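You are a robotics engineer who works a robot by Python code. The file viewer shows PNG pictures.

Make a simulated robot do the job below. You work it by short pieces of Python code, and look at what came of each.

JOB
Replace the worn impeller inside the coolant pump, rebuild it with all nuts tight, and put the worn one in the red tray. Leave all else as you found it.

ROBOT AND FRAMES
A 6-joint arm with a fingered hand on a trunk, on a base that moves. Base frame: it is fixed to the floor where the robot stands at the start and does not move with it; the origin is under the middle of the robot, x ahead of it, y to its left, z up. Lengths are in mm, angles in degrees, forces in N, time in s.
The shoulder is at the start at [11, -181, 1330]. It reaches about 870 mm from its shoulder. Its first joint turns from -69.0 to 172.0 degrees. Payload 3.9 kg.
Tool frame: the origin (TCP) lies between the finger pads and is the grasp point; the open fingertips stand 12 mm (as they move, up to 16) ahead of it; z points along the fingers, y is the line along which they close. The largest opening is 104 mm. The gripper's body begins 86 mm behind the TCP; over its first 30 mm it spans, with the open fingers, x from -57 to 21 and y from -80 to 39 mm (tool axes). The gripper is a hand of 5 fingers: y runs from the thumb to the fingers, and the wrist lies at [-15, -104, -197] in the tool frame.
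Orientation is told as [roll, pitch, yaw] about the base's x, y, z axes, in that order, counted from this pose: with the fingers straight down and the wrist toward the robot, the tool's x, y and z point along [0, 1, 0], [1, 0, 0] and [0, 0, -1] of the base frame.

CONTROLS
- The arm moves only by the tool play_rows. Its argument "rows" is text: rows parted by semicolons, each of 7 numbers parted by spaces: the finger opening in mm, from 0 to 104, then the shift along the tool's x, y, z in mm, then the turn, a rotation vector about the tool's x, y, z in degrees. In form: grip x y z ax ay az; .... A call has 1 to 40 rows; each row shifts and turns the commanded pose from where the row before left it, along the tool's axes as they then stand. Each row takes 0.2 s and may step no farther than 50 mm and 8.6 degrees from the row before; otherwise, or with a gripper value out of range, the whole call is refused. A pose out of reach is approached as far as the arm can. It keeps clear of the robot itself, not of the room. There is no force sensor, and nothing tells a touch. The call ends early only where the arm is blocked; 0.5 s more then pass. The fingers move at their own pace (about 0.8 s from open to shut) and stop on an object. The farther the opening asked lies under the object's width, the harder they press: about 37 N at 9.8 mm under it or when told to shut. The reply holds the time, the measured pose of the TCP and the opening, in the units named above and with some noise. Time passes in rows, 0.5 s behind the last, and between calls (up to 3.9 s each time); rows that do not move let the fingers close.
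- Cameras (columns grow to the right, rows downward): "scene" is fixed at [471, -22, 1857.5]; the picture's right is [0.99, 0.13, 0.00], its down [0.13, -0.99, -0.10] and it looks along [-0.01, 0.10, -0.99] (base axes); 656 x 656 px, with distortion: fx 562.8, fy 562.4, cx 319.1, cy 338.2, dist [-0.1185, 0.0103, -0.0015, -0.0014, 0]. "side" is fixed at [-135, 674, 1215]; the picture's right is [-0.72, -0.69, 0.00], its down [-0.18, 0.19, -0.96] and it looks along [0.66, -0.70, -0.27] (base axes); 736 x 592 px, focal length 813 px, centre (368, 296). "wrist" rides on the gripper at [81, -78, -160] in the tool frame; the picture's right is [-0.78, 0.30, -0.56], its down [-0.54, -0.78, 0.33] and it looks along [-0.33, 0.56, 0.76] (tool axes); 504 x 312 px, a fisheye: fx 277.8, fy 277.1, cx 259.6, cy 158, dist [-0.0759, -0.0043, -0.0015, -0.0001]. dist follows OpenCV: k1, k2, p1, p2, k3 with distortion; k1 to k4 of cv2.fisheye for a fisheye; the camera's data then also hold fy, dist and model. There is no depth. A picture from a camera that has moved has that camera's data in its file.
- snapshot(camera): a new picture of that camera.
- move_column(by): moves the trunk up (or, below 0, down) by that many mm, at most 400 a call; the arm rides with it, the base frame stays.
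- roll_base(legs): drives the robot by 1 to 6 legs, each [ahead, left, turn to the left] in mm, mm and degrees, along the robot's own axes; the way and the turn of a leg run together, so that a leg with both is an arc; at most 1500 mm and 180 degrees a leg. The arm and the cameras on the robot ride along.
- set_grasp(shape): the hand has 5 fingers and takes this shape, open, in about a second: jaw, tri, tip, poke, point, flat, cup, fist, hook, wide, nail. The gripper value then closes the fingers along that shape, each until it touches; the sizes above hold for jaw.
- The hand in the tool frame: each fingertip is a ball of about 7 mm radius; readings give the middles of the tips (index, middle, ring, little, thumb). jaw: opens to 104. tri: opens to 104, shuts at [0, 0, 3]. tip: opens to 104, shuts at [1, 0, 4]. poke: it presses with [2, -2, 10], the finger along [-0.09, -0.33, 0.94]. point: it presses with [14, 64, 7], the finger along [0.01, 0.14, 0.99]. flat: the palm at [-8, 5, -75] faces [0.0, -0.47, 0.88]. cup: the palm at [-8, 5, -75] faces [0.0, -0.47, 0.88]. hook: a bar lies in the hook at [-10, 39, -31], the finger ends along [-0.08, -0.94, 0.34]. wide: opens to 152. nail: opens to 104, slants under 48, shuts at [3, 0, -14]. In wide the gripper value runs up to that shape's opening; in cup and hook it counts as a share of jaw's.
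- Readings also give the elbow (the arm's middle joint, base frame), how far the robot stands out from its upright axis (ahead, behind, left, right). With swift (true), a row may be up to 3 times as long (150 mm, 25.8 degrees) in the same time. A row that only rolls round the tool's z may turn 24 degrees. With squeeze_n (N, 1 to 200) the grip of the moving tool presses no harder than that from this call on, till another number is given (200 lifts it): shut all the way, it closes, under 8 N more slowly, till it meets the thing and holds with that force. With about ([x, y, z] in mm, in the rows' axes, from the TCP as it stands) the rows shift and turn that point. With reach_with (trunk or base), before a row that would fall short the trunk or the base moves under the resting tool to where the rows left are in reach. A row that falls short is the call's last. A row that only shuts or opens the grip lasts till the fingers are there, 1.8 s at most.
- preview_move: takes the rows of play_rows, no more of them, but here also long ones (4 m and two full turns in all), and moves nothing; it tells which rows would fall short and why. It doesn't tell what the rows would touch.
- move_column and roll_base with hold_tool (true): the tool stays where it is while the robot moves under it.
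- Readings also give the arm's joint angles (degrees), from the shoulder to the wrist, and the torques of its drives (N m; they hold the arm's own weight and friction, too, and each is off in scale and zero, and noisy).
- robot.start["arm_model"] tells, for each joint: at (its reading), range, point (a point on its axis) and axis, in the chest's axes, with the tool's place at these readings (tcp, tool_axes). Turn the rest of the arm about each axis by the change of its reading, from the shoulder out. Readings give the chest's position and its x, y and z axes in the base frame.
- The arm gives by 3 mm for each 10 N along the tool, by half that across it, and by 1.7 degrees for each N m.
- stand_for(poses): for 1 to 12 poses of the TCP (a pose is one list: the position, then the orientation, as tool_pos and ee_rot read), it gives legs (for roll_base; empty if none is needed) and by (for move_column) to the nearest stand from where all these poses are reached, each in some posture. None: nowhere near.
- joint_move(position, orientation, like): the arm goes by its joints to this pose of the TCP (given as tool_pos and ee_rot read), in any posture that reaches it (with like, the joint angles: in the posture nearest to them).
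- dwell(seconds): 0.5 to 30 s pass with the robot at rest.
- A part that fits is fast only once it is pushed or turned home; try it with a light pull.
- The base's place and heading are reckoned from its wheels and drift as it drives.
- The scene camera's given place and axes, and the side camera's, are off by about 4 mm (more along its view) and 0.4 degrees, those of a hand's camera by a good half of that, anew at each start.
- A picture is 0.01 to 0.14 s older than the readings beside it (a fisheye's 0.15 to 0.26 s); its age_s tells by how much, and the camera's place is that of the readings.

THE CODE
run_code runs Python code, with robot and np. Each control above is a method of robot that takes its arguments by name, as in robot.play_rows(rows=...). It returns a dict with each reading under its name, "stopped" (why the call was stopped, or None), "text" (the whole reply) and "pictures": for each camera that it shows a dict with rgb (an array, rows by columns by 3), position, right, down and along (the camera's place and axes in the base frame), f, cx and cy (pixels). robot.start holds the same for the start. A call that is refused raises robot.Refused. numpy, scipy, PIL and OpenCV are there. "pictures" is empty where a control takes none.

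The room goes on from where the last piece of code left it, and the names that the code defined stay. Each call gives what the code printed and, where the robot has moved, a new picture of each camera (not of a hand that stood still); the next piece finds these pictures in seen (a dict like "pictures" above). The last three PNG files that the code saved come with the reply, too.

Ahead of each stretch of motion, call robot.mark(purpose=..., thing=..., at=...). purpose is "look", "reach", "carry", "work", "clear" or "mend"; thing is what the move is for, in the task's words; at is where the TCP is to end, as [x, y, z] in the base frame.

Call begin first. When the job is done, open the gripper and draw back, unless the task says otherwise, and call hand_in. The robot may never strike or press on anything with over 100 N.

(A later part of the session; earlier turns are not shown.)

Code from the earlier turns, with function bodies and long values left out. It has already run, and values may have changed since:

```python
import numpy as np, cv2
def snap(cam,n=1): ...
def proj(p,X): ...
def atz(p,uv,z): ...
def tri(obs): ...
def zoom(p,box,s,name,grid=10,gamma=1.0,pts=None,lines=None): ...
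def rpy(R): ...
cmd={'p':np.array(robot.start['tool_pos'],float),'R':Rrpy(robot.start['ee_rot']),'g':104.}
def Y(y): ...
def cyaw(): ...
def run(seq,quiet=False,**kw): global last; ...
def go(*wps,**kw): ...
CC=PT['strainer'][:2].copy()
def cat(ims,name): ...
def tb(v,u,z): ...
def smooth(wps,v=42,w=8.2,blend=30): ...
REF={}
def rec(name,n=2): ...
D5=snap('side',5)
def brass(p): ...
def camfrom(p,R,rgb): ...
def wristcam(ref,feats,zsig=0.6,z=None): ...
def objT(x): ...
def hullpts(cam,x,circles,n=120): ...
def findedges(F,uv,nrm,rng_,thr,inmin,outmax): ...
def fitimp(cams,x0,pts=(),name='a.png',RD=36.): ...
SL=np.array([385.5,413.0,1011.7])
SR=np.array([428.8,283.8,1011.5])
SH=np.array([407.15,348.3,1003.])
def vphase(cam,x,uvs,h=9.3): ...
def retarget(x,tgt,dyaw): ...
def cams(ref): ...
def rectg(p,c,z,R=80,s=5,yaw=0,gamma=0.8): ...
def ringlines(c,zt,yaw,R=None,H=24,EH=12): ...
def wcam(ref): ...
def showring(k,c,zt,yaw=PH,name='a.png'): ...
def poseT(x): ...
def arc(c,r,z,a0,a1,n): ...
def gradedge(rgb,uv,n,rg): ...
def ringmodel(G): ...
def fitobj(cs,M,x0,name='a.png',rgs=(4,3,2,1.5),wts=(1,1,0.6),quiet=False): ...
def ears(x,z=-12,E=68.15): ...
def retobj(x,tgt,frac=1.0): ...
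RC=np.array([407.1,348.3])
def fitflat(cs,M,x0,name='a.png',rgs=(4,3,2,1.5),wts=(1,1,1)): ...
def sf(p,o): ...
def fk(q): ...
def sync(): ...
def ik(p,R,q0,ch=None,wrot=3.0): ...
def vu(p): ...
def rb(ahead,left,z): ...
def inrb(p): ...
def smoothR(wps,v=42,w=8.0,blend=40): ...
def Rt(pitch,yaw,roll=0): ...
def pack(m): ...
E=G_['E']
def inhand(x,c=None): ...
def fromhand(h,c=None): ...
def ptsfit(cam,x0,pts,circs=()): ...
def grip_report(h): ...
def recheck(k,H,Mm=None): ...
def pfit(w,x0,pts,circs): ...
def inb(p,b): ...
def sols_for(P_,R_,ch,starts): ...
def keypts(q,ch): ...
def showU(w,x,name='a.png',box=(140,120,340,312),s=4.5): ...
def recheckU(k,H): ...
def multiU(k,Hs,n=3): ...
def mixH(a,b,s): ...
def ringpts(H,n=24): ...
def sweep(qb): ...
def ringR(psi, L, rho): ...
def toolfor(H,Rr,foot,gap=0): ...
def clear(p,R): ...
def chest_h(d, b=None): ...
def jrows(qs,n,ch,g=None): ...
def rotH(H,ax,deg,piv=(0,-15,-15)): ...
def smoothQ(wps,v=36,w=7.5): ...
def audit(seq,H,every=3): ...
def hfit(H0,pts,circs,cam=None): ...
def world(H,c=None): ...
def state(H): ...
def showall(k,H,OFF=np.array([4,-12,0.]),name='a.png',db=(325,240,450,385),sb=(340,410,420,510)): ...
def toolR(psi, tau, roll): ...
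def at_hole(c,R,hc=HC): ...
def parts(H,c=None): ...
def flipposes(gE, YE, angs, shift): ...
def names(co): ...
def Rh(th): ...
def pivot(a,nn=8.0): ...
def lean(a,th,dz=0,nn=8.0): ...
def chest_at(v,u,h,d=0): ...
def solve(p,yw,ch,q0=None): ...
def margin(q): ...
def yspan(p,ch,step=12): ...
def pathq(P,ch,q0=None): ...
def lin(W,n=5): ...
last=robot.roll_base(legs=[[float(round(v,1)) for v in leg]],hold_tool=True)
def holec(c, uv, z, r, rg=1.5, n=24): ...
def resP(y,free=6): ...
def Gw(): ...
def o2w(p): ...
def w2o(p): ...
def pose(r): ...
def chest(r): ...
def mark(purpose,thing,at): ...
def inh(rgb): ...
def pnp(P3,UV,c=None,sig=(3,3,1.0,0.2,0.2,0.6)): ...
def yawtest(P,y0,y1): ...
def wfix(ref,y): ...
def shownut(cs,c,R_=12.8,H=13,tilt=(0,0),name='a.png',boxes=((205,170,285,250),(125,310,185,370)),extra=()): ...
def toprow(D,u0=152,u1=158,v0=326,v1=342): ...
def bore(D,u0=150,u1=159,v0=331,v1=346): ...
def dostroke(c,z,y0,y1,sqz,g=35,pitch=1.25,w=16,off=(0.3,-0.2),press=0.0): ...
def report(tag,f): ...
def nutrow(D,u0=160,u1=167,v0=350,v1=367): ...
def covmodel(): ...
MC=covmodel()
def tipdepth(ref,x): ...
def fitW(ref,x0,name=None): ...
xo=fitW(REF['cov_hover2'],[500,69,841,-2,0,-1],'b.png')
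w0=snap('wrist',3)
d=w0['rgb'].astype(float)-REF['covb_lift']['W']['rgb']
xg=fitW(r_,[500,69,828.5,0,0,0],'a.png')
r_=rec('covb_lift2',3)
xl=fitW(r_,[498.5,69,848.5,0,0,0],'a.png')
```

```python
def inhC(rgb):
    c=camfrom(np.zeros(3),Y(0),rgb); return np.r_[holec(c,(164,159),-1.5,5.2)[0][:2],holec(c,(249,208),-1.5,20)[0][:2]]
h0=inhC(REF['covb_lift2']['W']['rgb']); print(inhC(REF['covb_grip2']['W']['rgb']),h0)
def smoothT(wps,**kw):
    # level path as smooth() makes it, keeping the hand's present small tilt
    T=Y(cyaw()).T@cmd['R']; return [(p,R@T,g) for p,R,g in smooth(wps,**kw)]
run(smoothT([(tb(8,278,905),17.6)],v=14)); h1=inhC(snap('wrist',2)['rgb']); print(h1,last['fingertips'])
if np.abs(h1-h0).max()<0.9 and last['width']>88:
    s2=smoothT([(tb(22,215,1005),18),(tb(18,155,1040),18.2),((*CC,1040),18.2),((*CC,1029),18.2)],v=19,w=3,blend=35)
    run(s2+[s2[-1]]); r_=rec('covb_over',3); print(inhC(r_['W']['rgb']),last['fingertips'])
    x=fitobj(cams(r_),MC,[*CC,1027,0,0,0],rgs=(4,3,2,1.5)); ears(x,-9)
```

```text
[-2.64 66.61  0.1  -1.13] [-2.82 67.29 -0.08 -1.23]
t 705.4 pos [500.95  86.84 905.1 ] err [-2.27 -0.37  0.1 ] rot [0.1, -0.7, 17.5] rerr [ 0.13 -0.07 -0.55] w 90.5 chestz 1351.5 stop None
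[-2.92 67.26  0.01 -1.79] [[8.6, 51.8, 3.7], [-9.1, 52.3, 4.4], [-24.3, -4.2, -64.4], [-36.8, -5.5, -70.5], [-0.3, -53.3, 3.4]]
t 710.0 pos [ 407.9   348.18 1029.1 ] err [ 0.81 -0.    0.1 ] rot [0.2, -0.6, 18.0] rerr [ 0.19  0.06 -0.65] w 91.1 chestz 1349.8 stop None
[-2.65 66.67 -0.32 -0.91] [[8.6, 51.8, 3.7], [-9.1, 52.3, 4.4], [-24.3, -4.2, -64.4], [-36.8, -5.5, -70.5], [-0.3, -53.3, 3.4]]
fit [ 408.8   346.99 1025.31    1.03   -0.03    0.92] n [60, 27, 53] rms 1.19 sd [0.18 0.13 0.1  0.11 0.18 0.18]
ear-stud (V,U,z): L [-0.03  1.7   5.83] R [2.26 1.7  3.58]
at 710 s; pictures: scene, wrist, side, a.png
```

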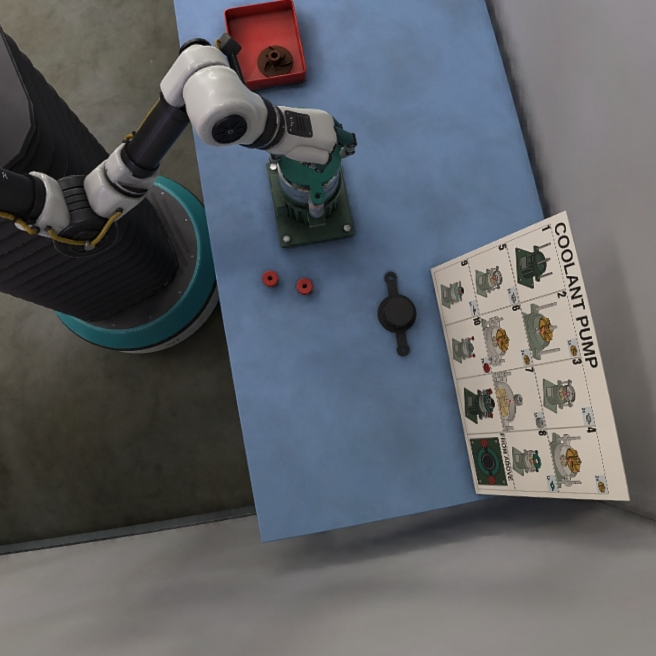

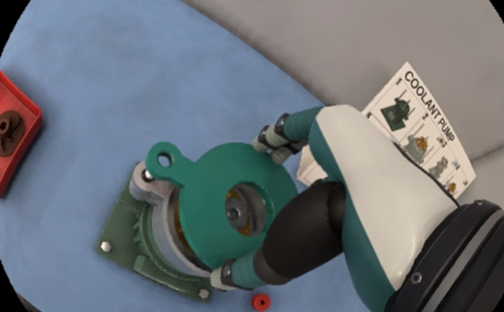

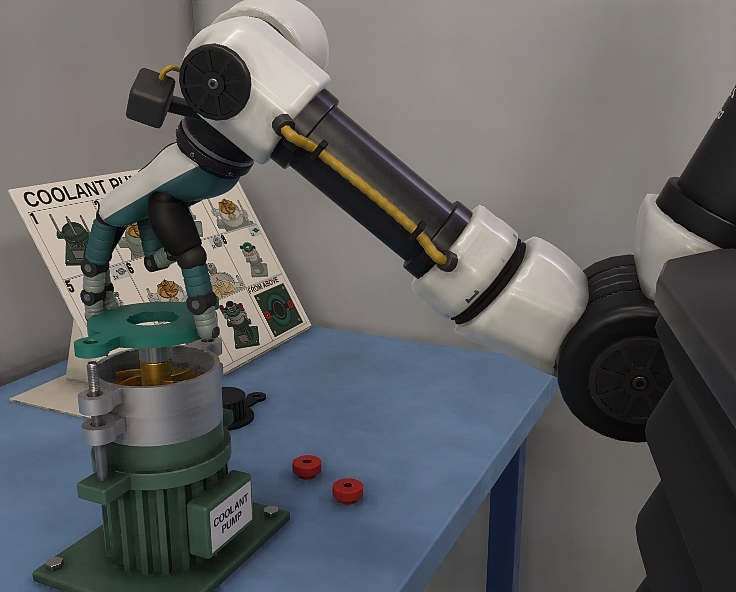

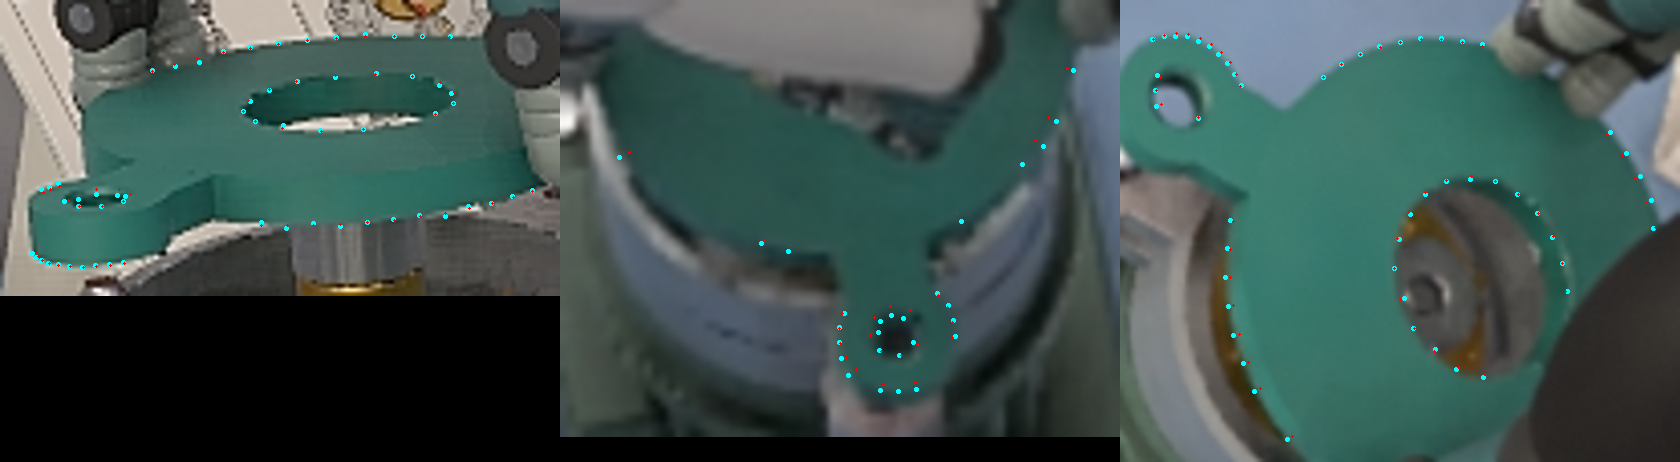

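```python
def covmodel(Ro=49.5,Re=11.3,H=9.,Rh_=20.,rh=4.6,seated=False):
    side=[arc((0,0),Ro,0,-75,0,12),arc((0,0),Ro,-H,110,170,12),arc((0,E),Re,-H,45,150,10),arc((0,E),Re,0,-10,10,3),arc((0,0),Rh_,0,0,340,16)]
    side+=[(np.array([[Re*np.cos(np.radians(26)),E+Re*np.sin(np.radians(26)),z] for z in np.linspace(-2,-H+2,4)]),np.tile([0,0,1.],(4,1)))]
    scene=[arc((0,-E),Re,0,160,230,6),arc((0,-E),Re,0,310,380,6),arc((0,0),Ro,-H,215,250,6),arc((0,0),Ro,-H,290,325,6),arc((0,-E),Re,-H,235,305,6)]+([] if seated else [arc((0,-E),rh,0,0,330,12)])
    wrist=[arc((0,E),Re,0,-50,60,10),arc((0,0),Ro,0,15,68,10),arc((0,0),Ro,0,-50,-22,5),arc((0,0),Rh_,0,-90,200,18),arc((0,0),Ro,-H,105,160,10)]+([] if seated else [arc((0,E),rh,0,0,330,12)])
    return [(np.vstack([a[0] for a in m]),np.vstack([a[1] for a in m])) for m in (side,scene,wrist)]
MC=covmodel()
zoom(r_['W'],(90,130,220,310),6,'b.png',grid=10)
for k,z in (('cov_grip',996.5),('cov_10',1004)):
    xx=fitobj(cams(REF[k]),covmodel(seated=True),[*CC,z,0,0,0],name=None,rgs=(3,2,1.5)); ears(xx,-9)
x=fitobj(cams(r_),MC,x,rgs=(2,1.5,1.2)); ears(x,-9)
x2=fitobj(cams(r_),MC,x,rgs=(2,1.5,1.2),wts=(1,1,1e-4),name=None); ears(x2,-9)
cat([zoom(r_['D'],(65,325,125,385),10,None,grid=10),zoom(r_['S'],(300,180,335,220),15,None,grid=5),zoom(REF['cov_grip']['S'],(300,180,335,220),15,None,grid=5)],'c.png')
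```

```text
fit [407.84 348.92 996.17   0.02  -0.58  -0.28] n [54, 24, 49] rms 1.0 sd [0.17 0.15 0.12 0.14 0.18 0.2 ]
ear-stud (V,U,z): L [  1.19  -0.29 -24.51] R [  0.64  -0.26 -24.34]
fit [ 408.2   348.96 1003.74   -2.6    -0.35   -0.95] n [56, 18, 48] rms 1.1 sd [0.18 0.16 0.12 0.13 0.18 0.2 ]
ear-stud (V,U,z): L [  2.31   0.27 -20.04] R [  0.14   0.15 -13.67]
fit [ 409.12  346.8  1025.21    1.1    -0.07    0.82] n [55, 30, 41] rms 0.88 sd [0.18 0.13 0.1  0.11 0.17 0.19]
ear-stud (V,U,z): L [0.33 1.97 5.82] R [2.4  1.97 3.4 ]
fit [ 410.31  346.21 1024.85    0.89    0.16   -0.45] n [57, 36, 25] rms 0.84 sd [0.24 0.18 0.11 0.12 0.18 0.23]
ear-stud (V,U,z): L [2.75 2.94 5.22] R [1.8  2.96 3.29]
at 710 s; pictures: b.png, a.png, c.png
```

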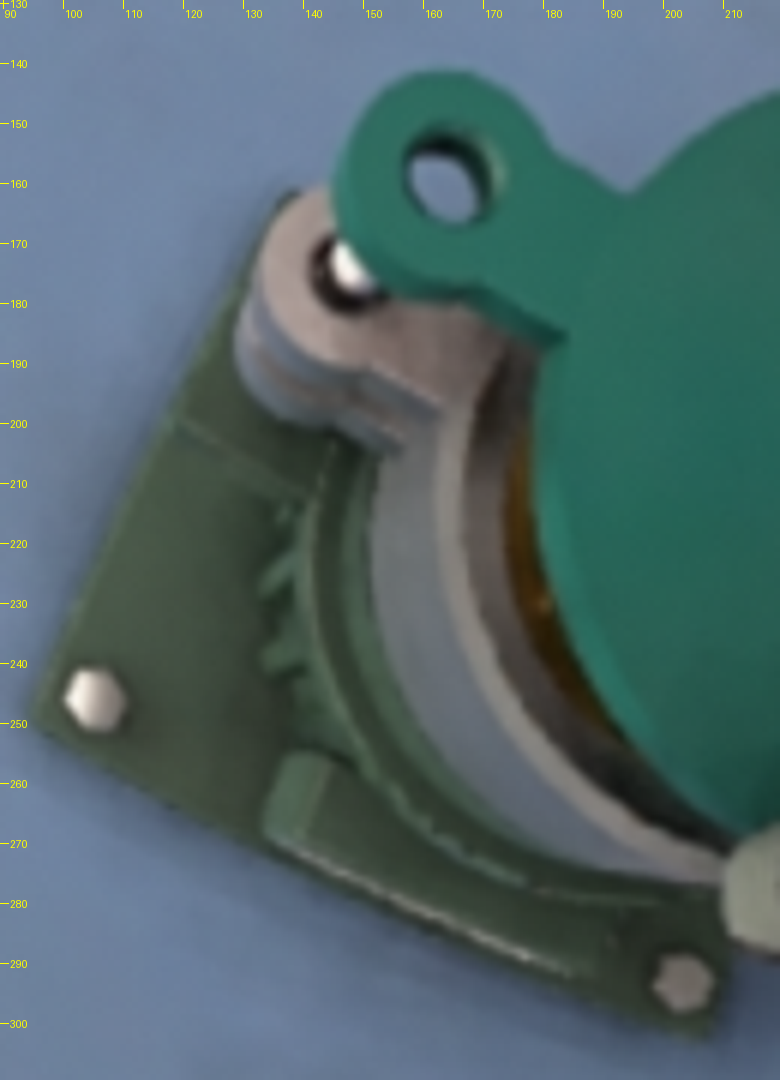

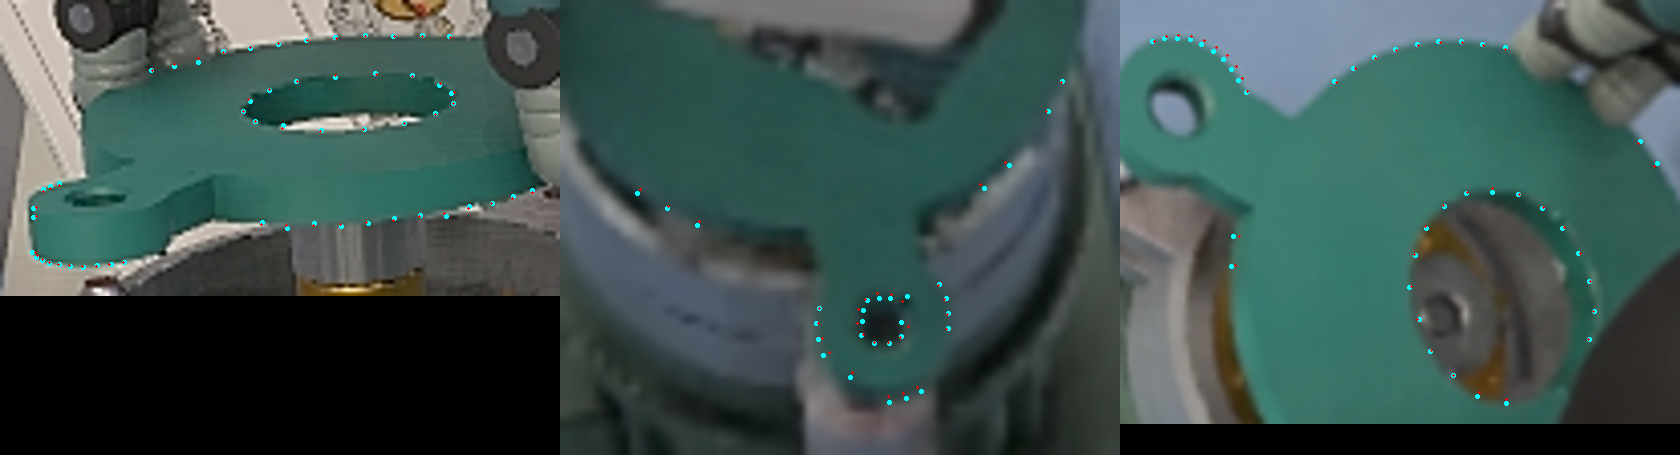

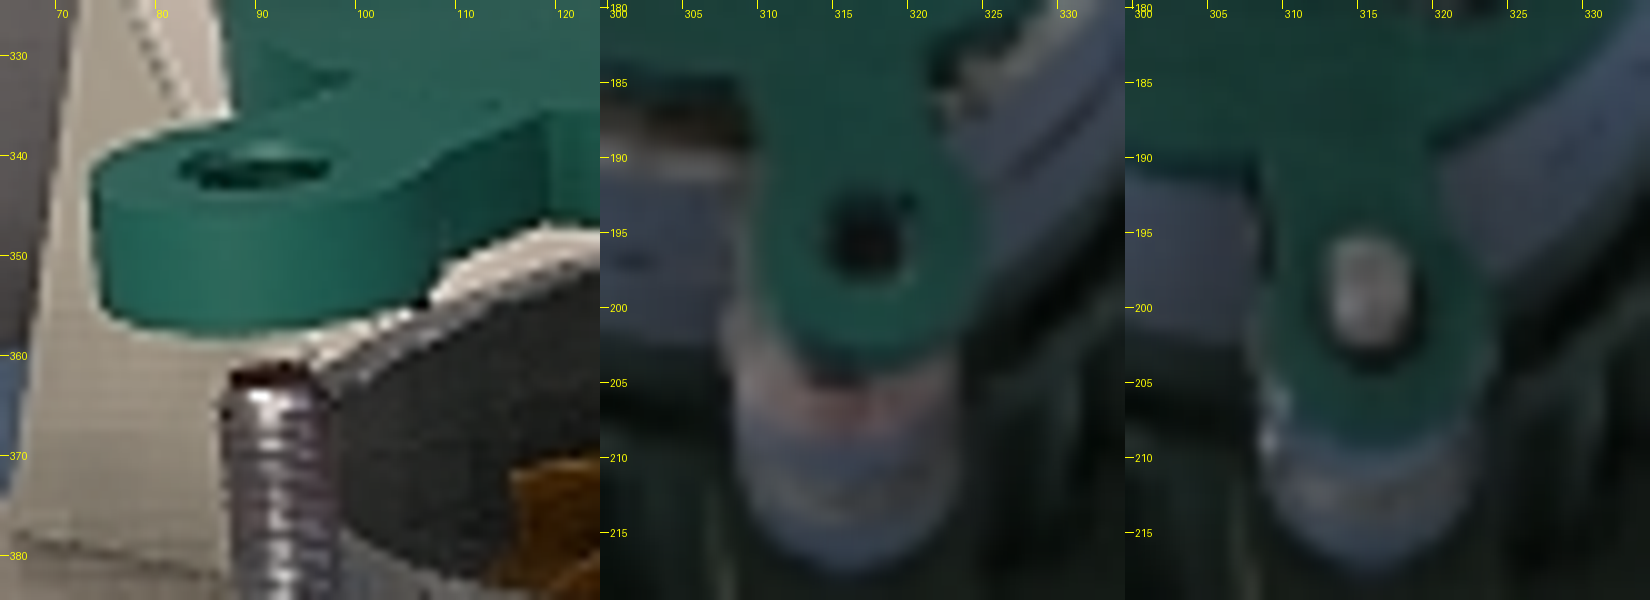

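```python
zoom(r_['W'],(215,190,265,240),14,'b.png',grid=5,pts=proj(wcam(r_),np.array([[*SH[:2],1006]])))
wq=wcam(REF['snb_chk']); 
Pn=np.array([[*SH[:2],1006],[329.1,398.3,836],[375.83,262.32,836]])
bn,_=holec(wcam(r_),(233.3,213),1006,4.2); un=proj(wcam(r_),bn).ravel(); print(bn,un)
y=pnp(Pn,np.array([un,(105.6,246.0),(203.4,293.3)]))
cs=cams(r_); cs[2]=wfix(r_,y)
x3=fitobj(cs,MC,x2,rgs=(2,1.5,1.2)); ears(x3,-9)
print(tri([(cs[0],(89.9,341.3)),(cs[2],(164.3,159.0))]), 'R hole',atz(cs[1],(317.4,195.5),1023.9), 'SL',SL,'SR',SR)
```

```text
[ 406.27  348.08 1006.  ] [233.09 213.52]
pnp [ 0.6   0.37  0.36  0.14  0.08 -0.47] res [ 0.5 -0.  -0.3 -0.  -0.5 -0. ] sd [0.52 0.37 0.8  0.13 0.15 0.27]
fit [ 409.88  346.72 1025.      1.05    0.01    0.08] n [57, 33, 37] rms 0.86 sd [0.16 0.13 0.1  0.11 0.18 0.17]
ear-stud (V,U,z): L [1.9  2.29 5.55] R [2.2  2.3  3.25]
(array([ 385.69,  411.95, 1026.66]), [array([0.5, 0.2]), array([-0.1, -0.6])]) R hole [ 431.85  281.6  1023.9 ] SL [ 385.5  413.  1011.7] SR [ 428.8  283.8 1011.5]
at 710 s; pictures: b.png, a.png
```

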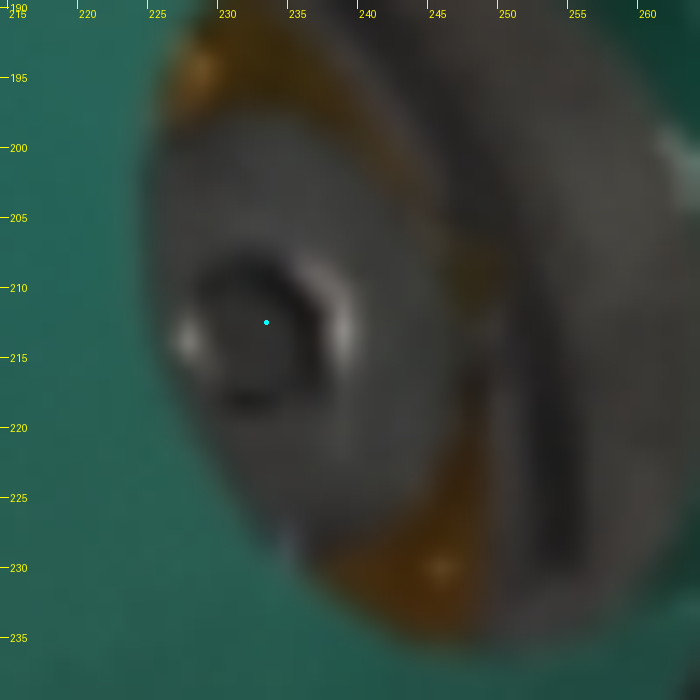

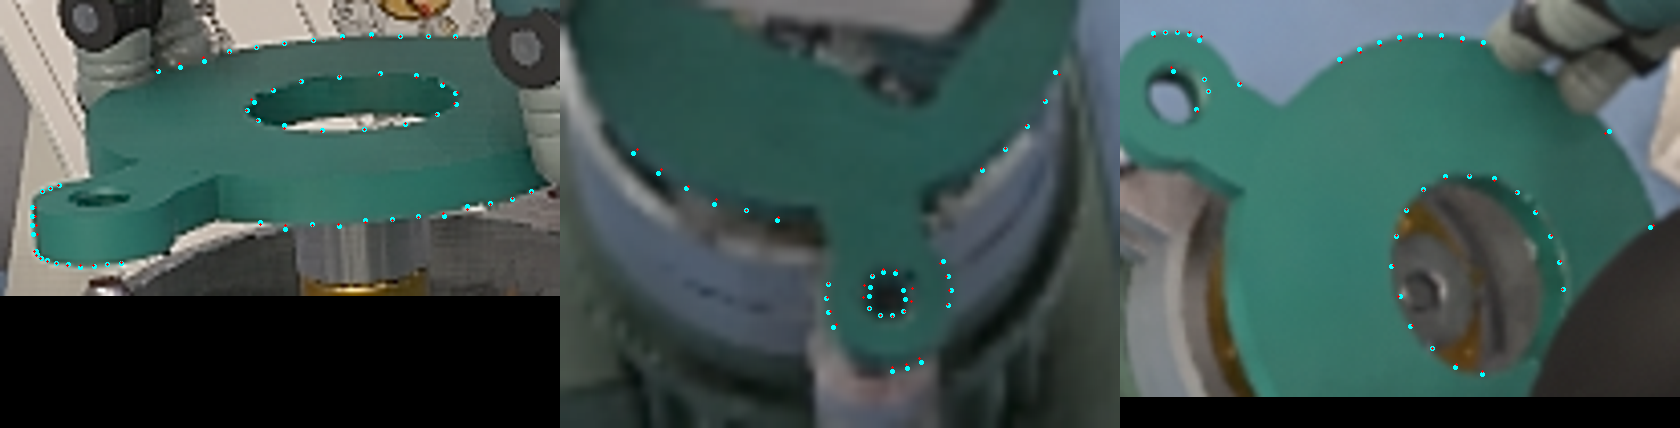

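```python
xa=np.array([409.5,346.75,1025.05,1.05,0.0,0.3])
p1,R1=retobj(xa,[*RC,1023.2]); go((p1,R1,None,2.2),(None,))
r_=rec('covb_over2',4)
bn,_=holec(wcam(r_),proj(wcam(r_),np.array([*SH[:2],1006])).ravel(),1006,4.2); un=proj(wcam(r_),bn).ravel()
def boltpx(rgb,uv,r=7):
    u0,v0=int(round(uv[0])),int(round(uv[1])); a=rgb[v0-r:v0+r+1,u0-r:u0+r+1].astype(float); m=np.clip((a[...,0]-a[...,1]*0.8-0)/12,0,1)*(a.mean(2)>62); vv,uu=np.mgrid[-r:r+1,-r:r+1]; return np.array([u0+(m*uu).sum()/m.sum(),v0+(m*vv).sum()/m.sum()])
print('ref',boltpx(REF['covb_over']['W']['rgb'],(105.6,246)),boltpx(REF['covb_over']['W']['rgb'],(203.4,293.3)))
ub=[boltpx(r_['W']['rgb'],boltpx(r_['W']['rgb'],u)) for u in proj(wcam(r_),Pn[1:])]; print(un,ub)
y=pnp(Pn,np.array([un,*ub]))
cs=cams(r_); cs[2]=wfix(r_,y); MC=covmodel(rh=5.2)
x3=fitobj(cs,MC,[*RC,1023.2,0,0,0],rgs=(2,1.5,1.2)); ears(x3,-9)
x2=fitobj(cs,MC,x3,rgs=(1.5,1.2),wts=(1,1,1e-4),name=None); ears(x2,-9)
cat([zoom(r_['D'],(65,325,125,385),9,None,grid=10,pts=proj(cs[0],np.array([[*SL[:2],1023.2],SL]))),zoom(r_['S'],(300,180,335,220),14,None,grid=5,pts=proj(cs[1],np.array([[*SR[:2],1023.2]]))),zoom(r_['W'],(135,135,195,195),9,None,grid=10,pts=proj(cs[2],np.array([[*SL[:2],1023.2],SL])))],'c.png')
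```

```text
t 711.1 pos [ 406.62  349.59 1028.  ] err [ 1.94 -0.22  0.89] rot [-1.1, -0.5, 18.0] rerr [-0.08  0.09 -0.36] w 90.5 chestz 1349.8 stop None
ref [104.94 245.84] [203.43 293.51]
[237.26 213.74] [array([104.55, 244.27]), array([203.33, 292.71])]
pnp [ 1.74  0.93 -0.4   0.04  0.13  0.01] res [ 0.3 -0.4  0.9  0.8 -1.5 -0.2] sd [0.52 0.38 0.78 0.13 0.15 0.27]
fit [ 407.34  348.87 1023.86   -0.55    0.32    0.86] n [57, 35, 53] rms 0.91 sd [0.15 0.12 0.09 0.11 0.17 0.17]
ear-stud (V,U,z): L [-0.79 -0.31  2.51] R [ 1.36 -0.29  4.02]
fit [ 407.83  348.54 1023.69   -0.69    0.49    0.36] n [56, 35, 42] rms 0.79 sd [0.26 0.18 0.11 0.13 0.17 0.23]
ear-stud (V,U,z): L [0.12 0.18 2.17] R [1.09 0.2  4.01]
at 711 s; pictures: scene, wrist, side, a.png, c.png
```

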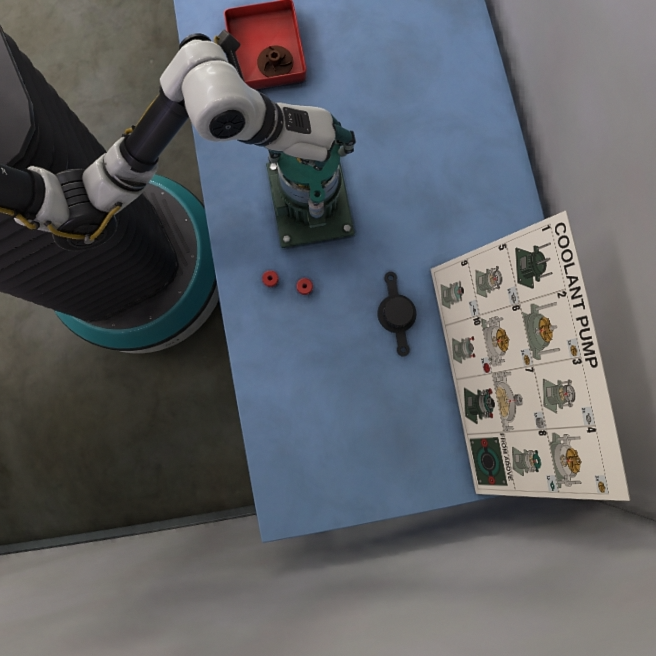

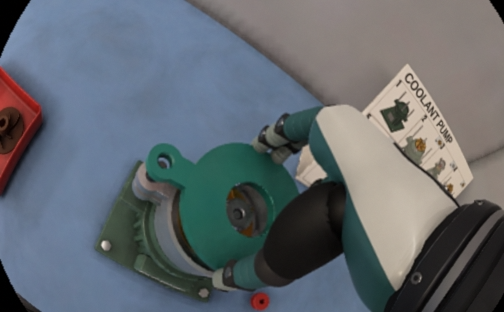

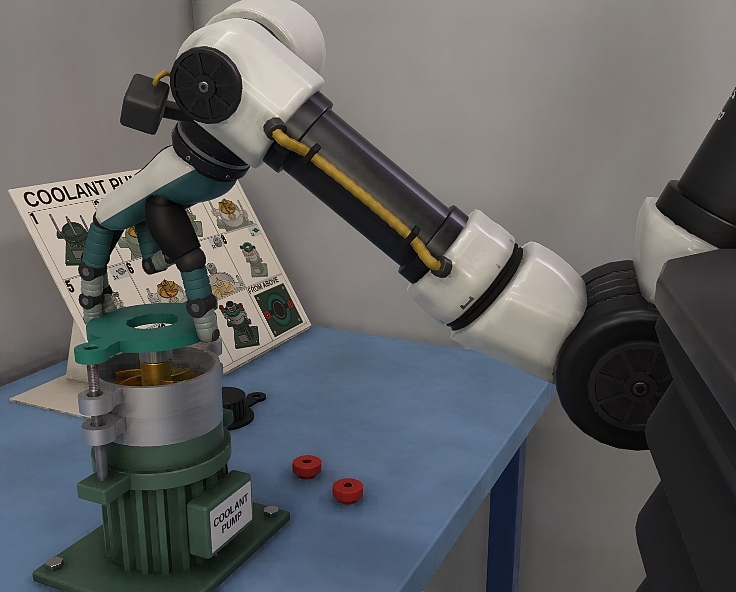

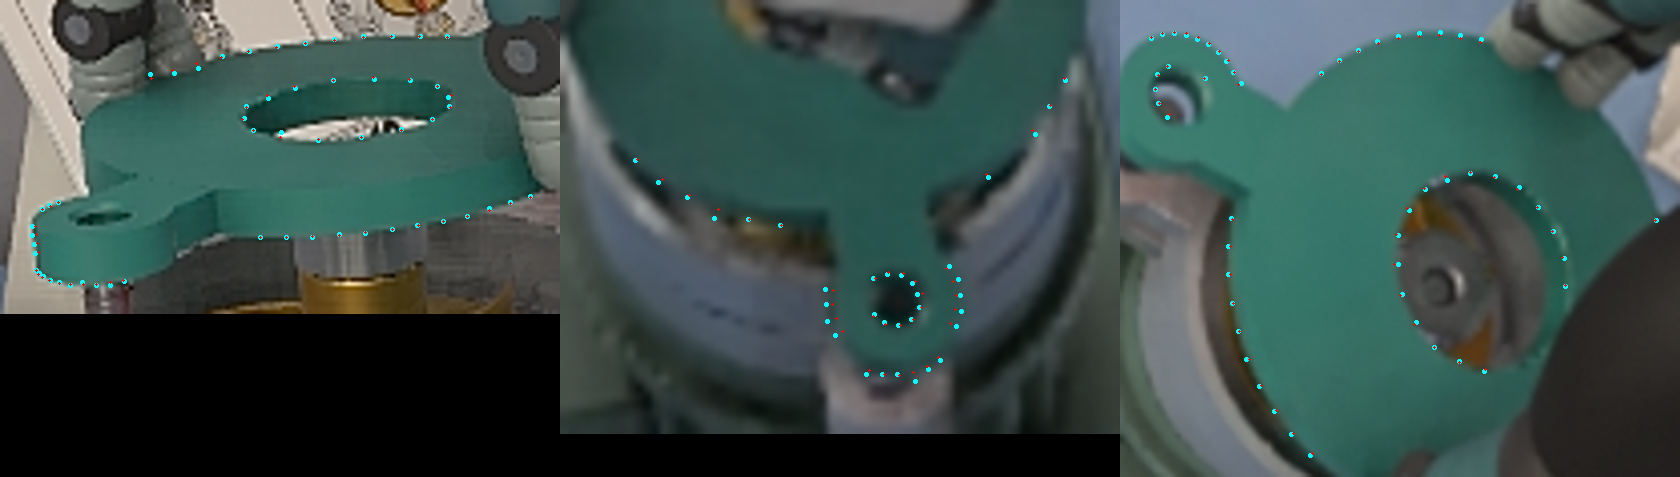

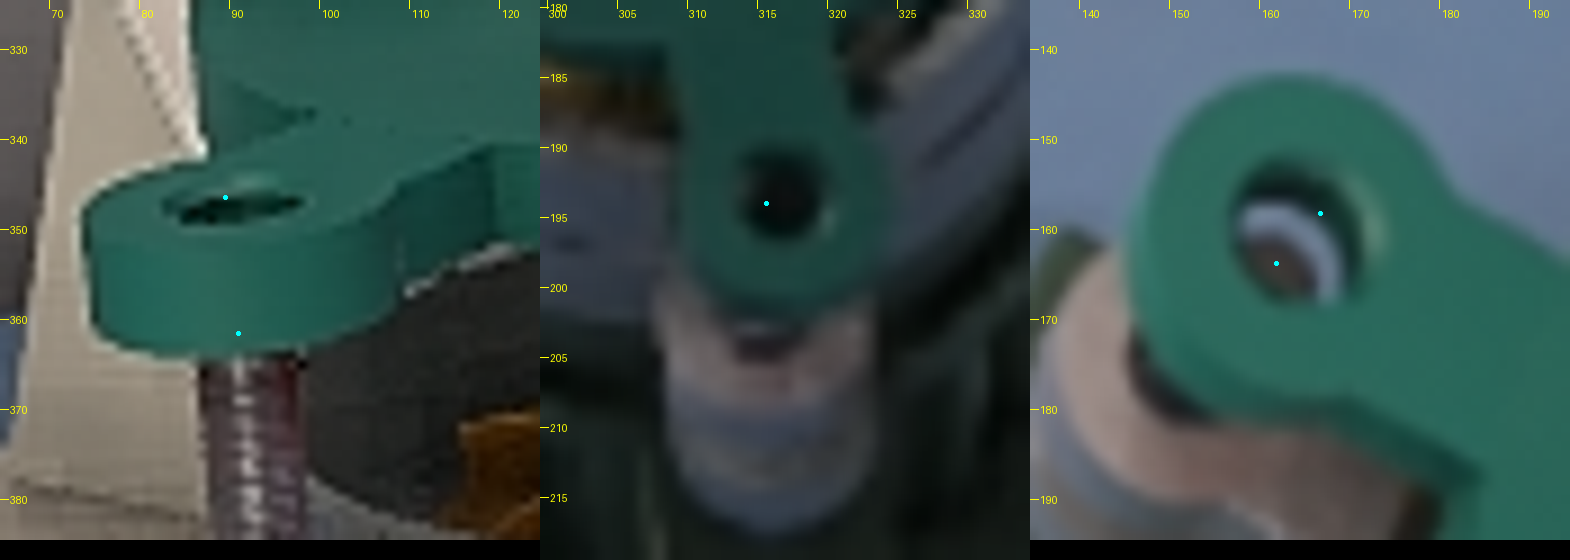

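```python
xa=np.array([407.65,348.55,1023.8,-0.55,0.35,0.5])
p1,R1=retobj(xa,[*RC,1022.6]); go((p1,R1,None,2.2),(p1-[0,0,9],None,None,2.3),(None,))
r_=rec('covb_in',2); MCs=covmodel(seated=True)
x=fitobj(cams(r_),MCs,[*RC,1013.6,0,0,0],rgs=(3,2,1.5,1.2),wts=(1,1,0.3)); ears(x,-9); print(last['fingertips'])
```

```text
t 712.4 pos [ 404.8   347.91 1017.4 ] err [ 0.68 -1.65  0.48] rot [-0.6, -1.0, 17.4] rerr [-0.09 -0.08 -0.46] w 90.9 chestz 1349.8 stop None
fit [ 408.48  347.5  1013.84   -0.21   -0.17   -0.92] n [56, 26, 20] rms 0.9 sd [0.24 0.19 0.12 0.13 0.18 0.24]
ear-stud (V,U,z): L [ 2.04  1.3  -7.11] R [-0.04  1.32 -6.4 ]
[[8.6, 51.8, 3.7], [-9.1, 52.3, 4.4], [-24.3, -4.2, -64.4], [-36.8, -5.5, -70.5], [0.5, -54.1, 3.1]]
at 712 s; pictures: scene, wrist, side, a.png
```

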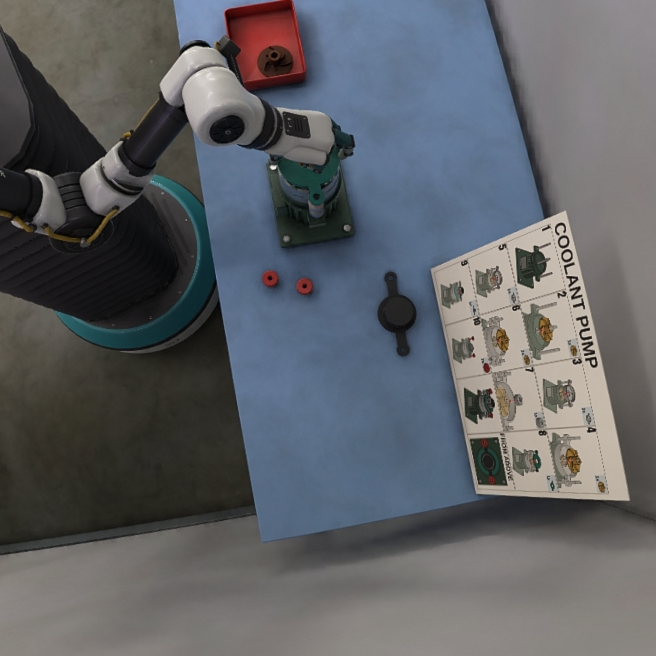

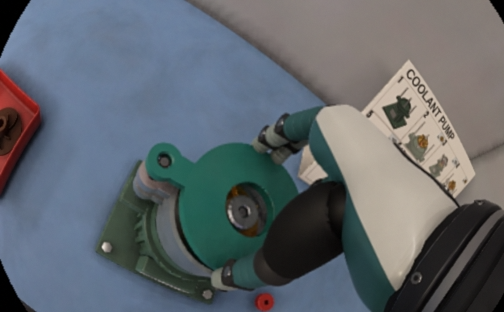

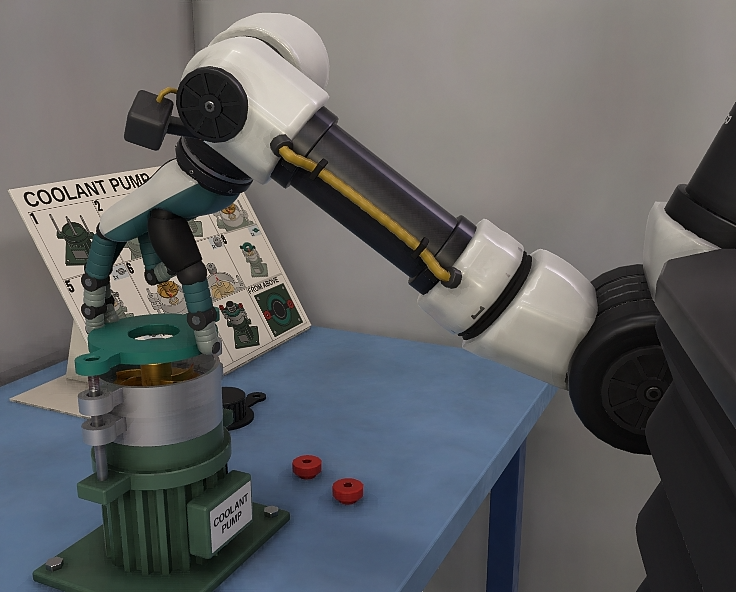

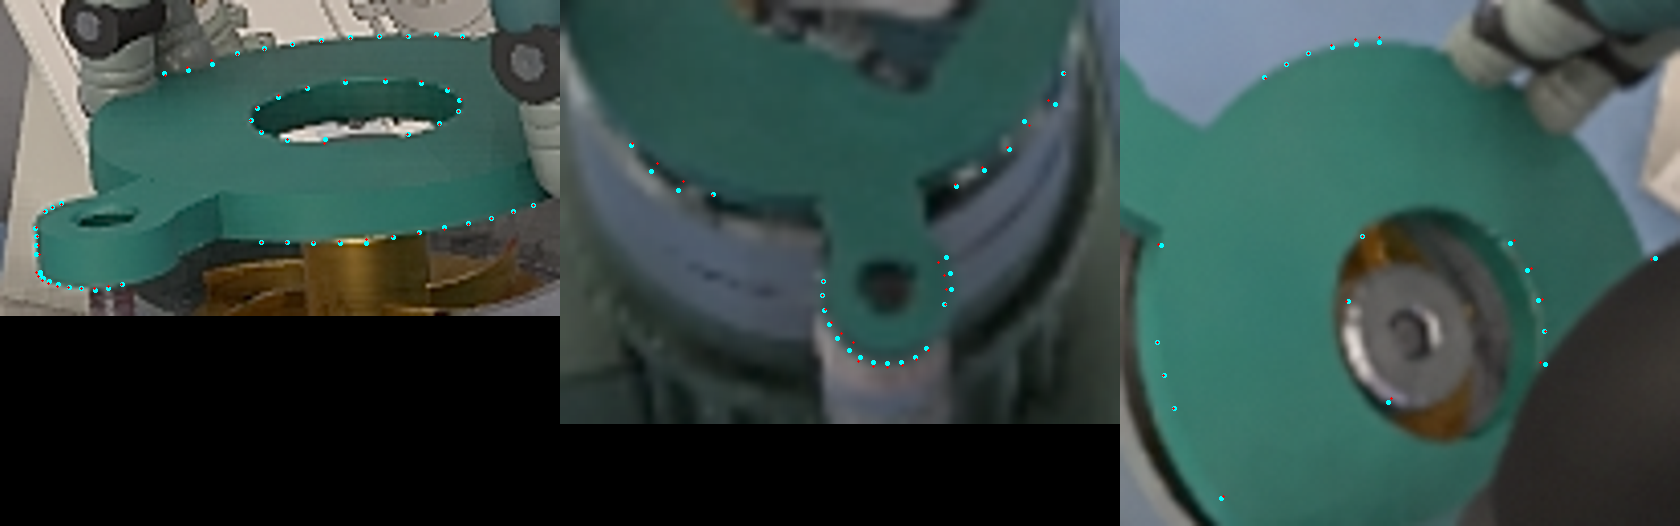

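```python
go((cmd['p']+[-0.4,0.3,-12],None,None,6),(cmd['p']+[-0.5,0.4,-18.2],None,None,3.1),(None,),(None,None,104),(None,))
r_=rec('covb_seat',3); print(last['fingertips'])
x=fitobj(cams(r_),MCs,[*RC,996.3,0,0,0],rgs=(3,2,1.5,1.2),wts=(1,1,1e-4),name=None); ears(x,-9)
cat([zoom(D,(70,325,240,450),5,None,grid=0) for D in (r_['D'],D5)],'b.png')
for k in ['str_grip','str_up','str_hover','str_set']:
    r=REF[k]['r']; c=REF[k]['cmd']; print(k,r['time'],np.round(c['p'],1),np.round(rpy(c['R']),1),c['g'],r['tool_pos'],r['width'],[r['fingertips'][i] for i in (0,1,4)])
cat([zoom(REF[k]['W'],(130,120,310,290),3.4,None,grid=10,gamma=0.7) for k in ('str_grip','str_up','str_set')],'a.png')
cat([zoom(REF[k]['D'],(65,270,245,410),5,None,grid=10,gamma=0.7) for k in ('str_grip','str_up')],'c.png')
```

```text
t 715.5 pos [405.42 350.4  999.2 ] err [1.79 0.45 0.48] rot [-0.6, -1.0, 17.4] rerr [-0.09 -0.08 -0.46] w 103.6 chestz 1349.8 stop None
[[8.9, 59.7, 2.4], [-8.5, 59.1, 3.7], [-24.7, -6.9, -55.8], [-37.0, -8.1, -61.5], [0.2, -61.0, 1.7]]
fit [407.46 348.61 995.91  -0.01  -0.03  -0.33] n [55, 27, 15] rms 0.66 sd [0.24 0.18 0.12 0.12 0.16 0.24]
ear-stud (V,U,z): L [  0.7   -0.12 -24.8 ] R [  0.02  -0.08 -24.58]
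str_grip 158.6 [ 407.1  348.2 1018. ] [ 0.   0.  18.6] 30.0 [405.8, 348.1, 1018.3] 45.3 [[9.2, 29.8, 4.7], [-8.6, 30.0, 3.8], [0.1, -31.2, 2.6]]
str_up 159.9 [ 407.1  348.2 1038. ] [ 0.   0.  18.6] 30.0 [406.7, 349.1, 1038.4] 45.1 [[9.2, 29.8, 4.7], [-8.6, 30.0, 3.8], [0.1, -31.2, 2.6]]
str_hover 163.3 [597.  153.5 850. ] [ 0.   0.  18.6] 30.0 [595.9, 152.5, 850.5] 44.9 [[9.2, 29.8, 4.7], [-7.6, 28.9, 3.8], [0.1, -31.2, 2.6]]
str_set 164.0 [597.  153.5 840.2] [ 0.   0.  18.6] 30.0 [597.3, 152.3, 840.9] 44.9 [[9.2, 29.8, 4.7], [-7.6, 28.9, 3.8], [0.1, -31.2, 2.6]]
at 716 s; pictures: scene, wrist, side, b.png, a.png, c.png
```

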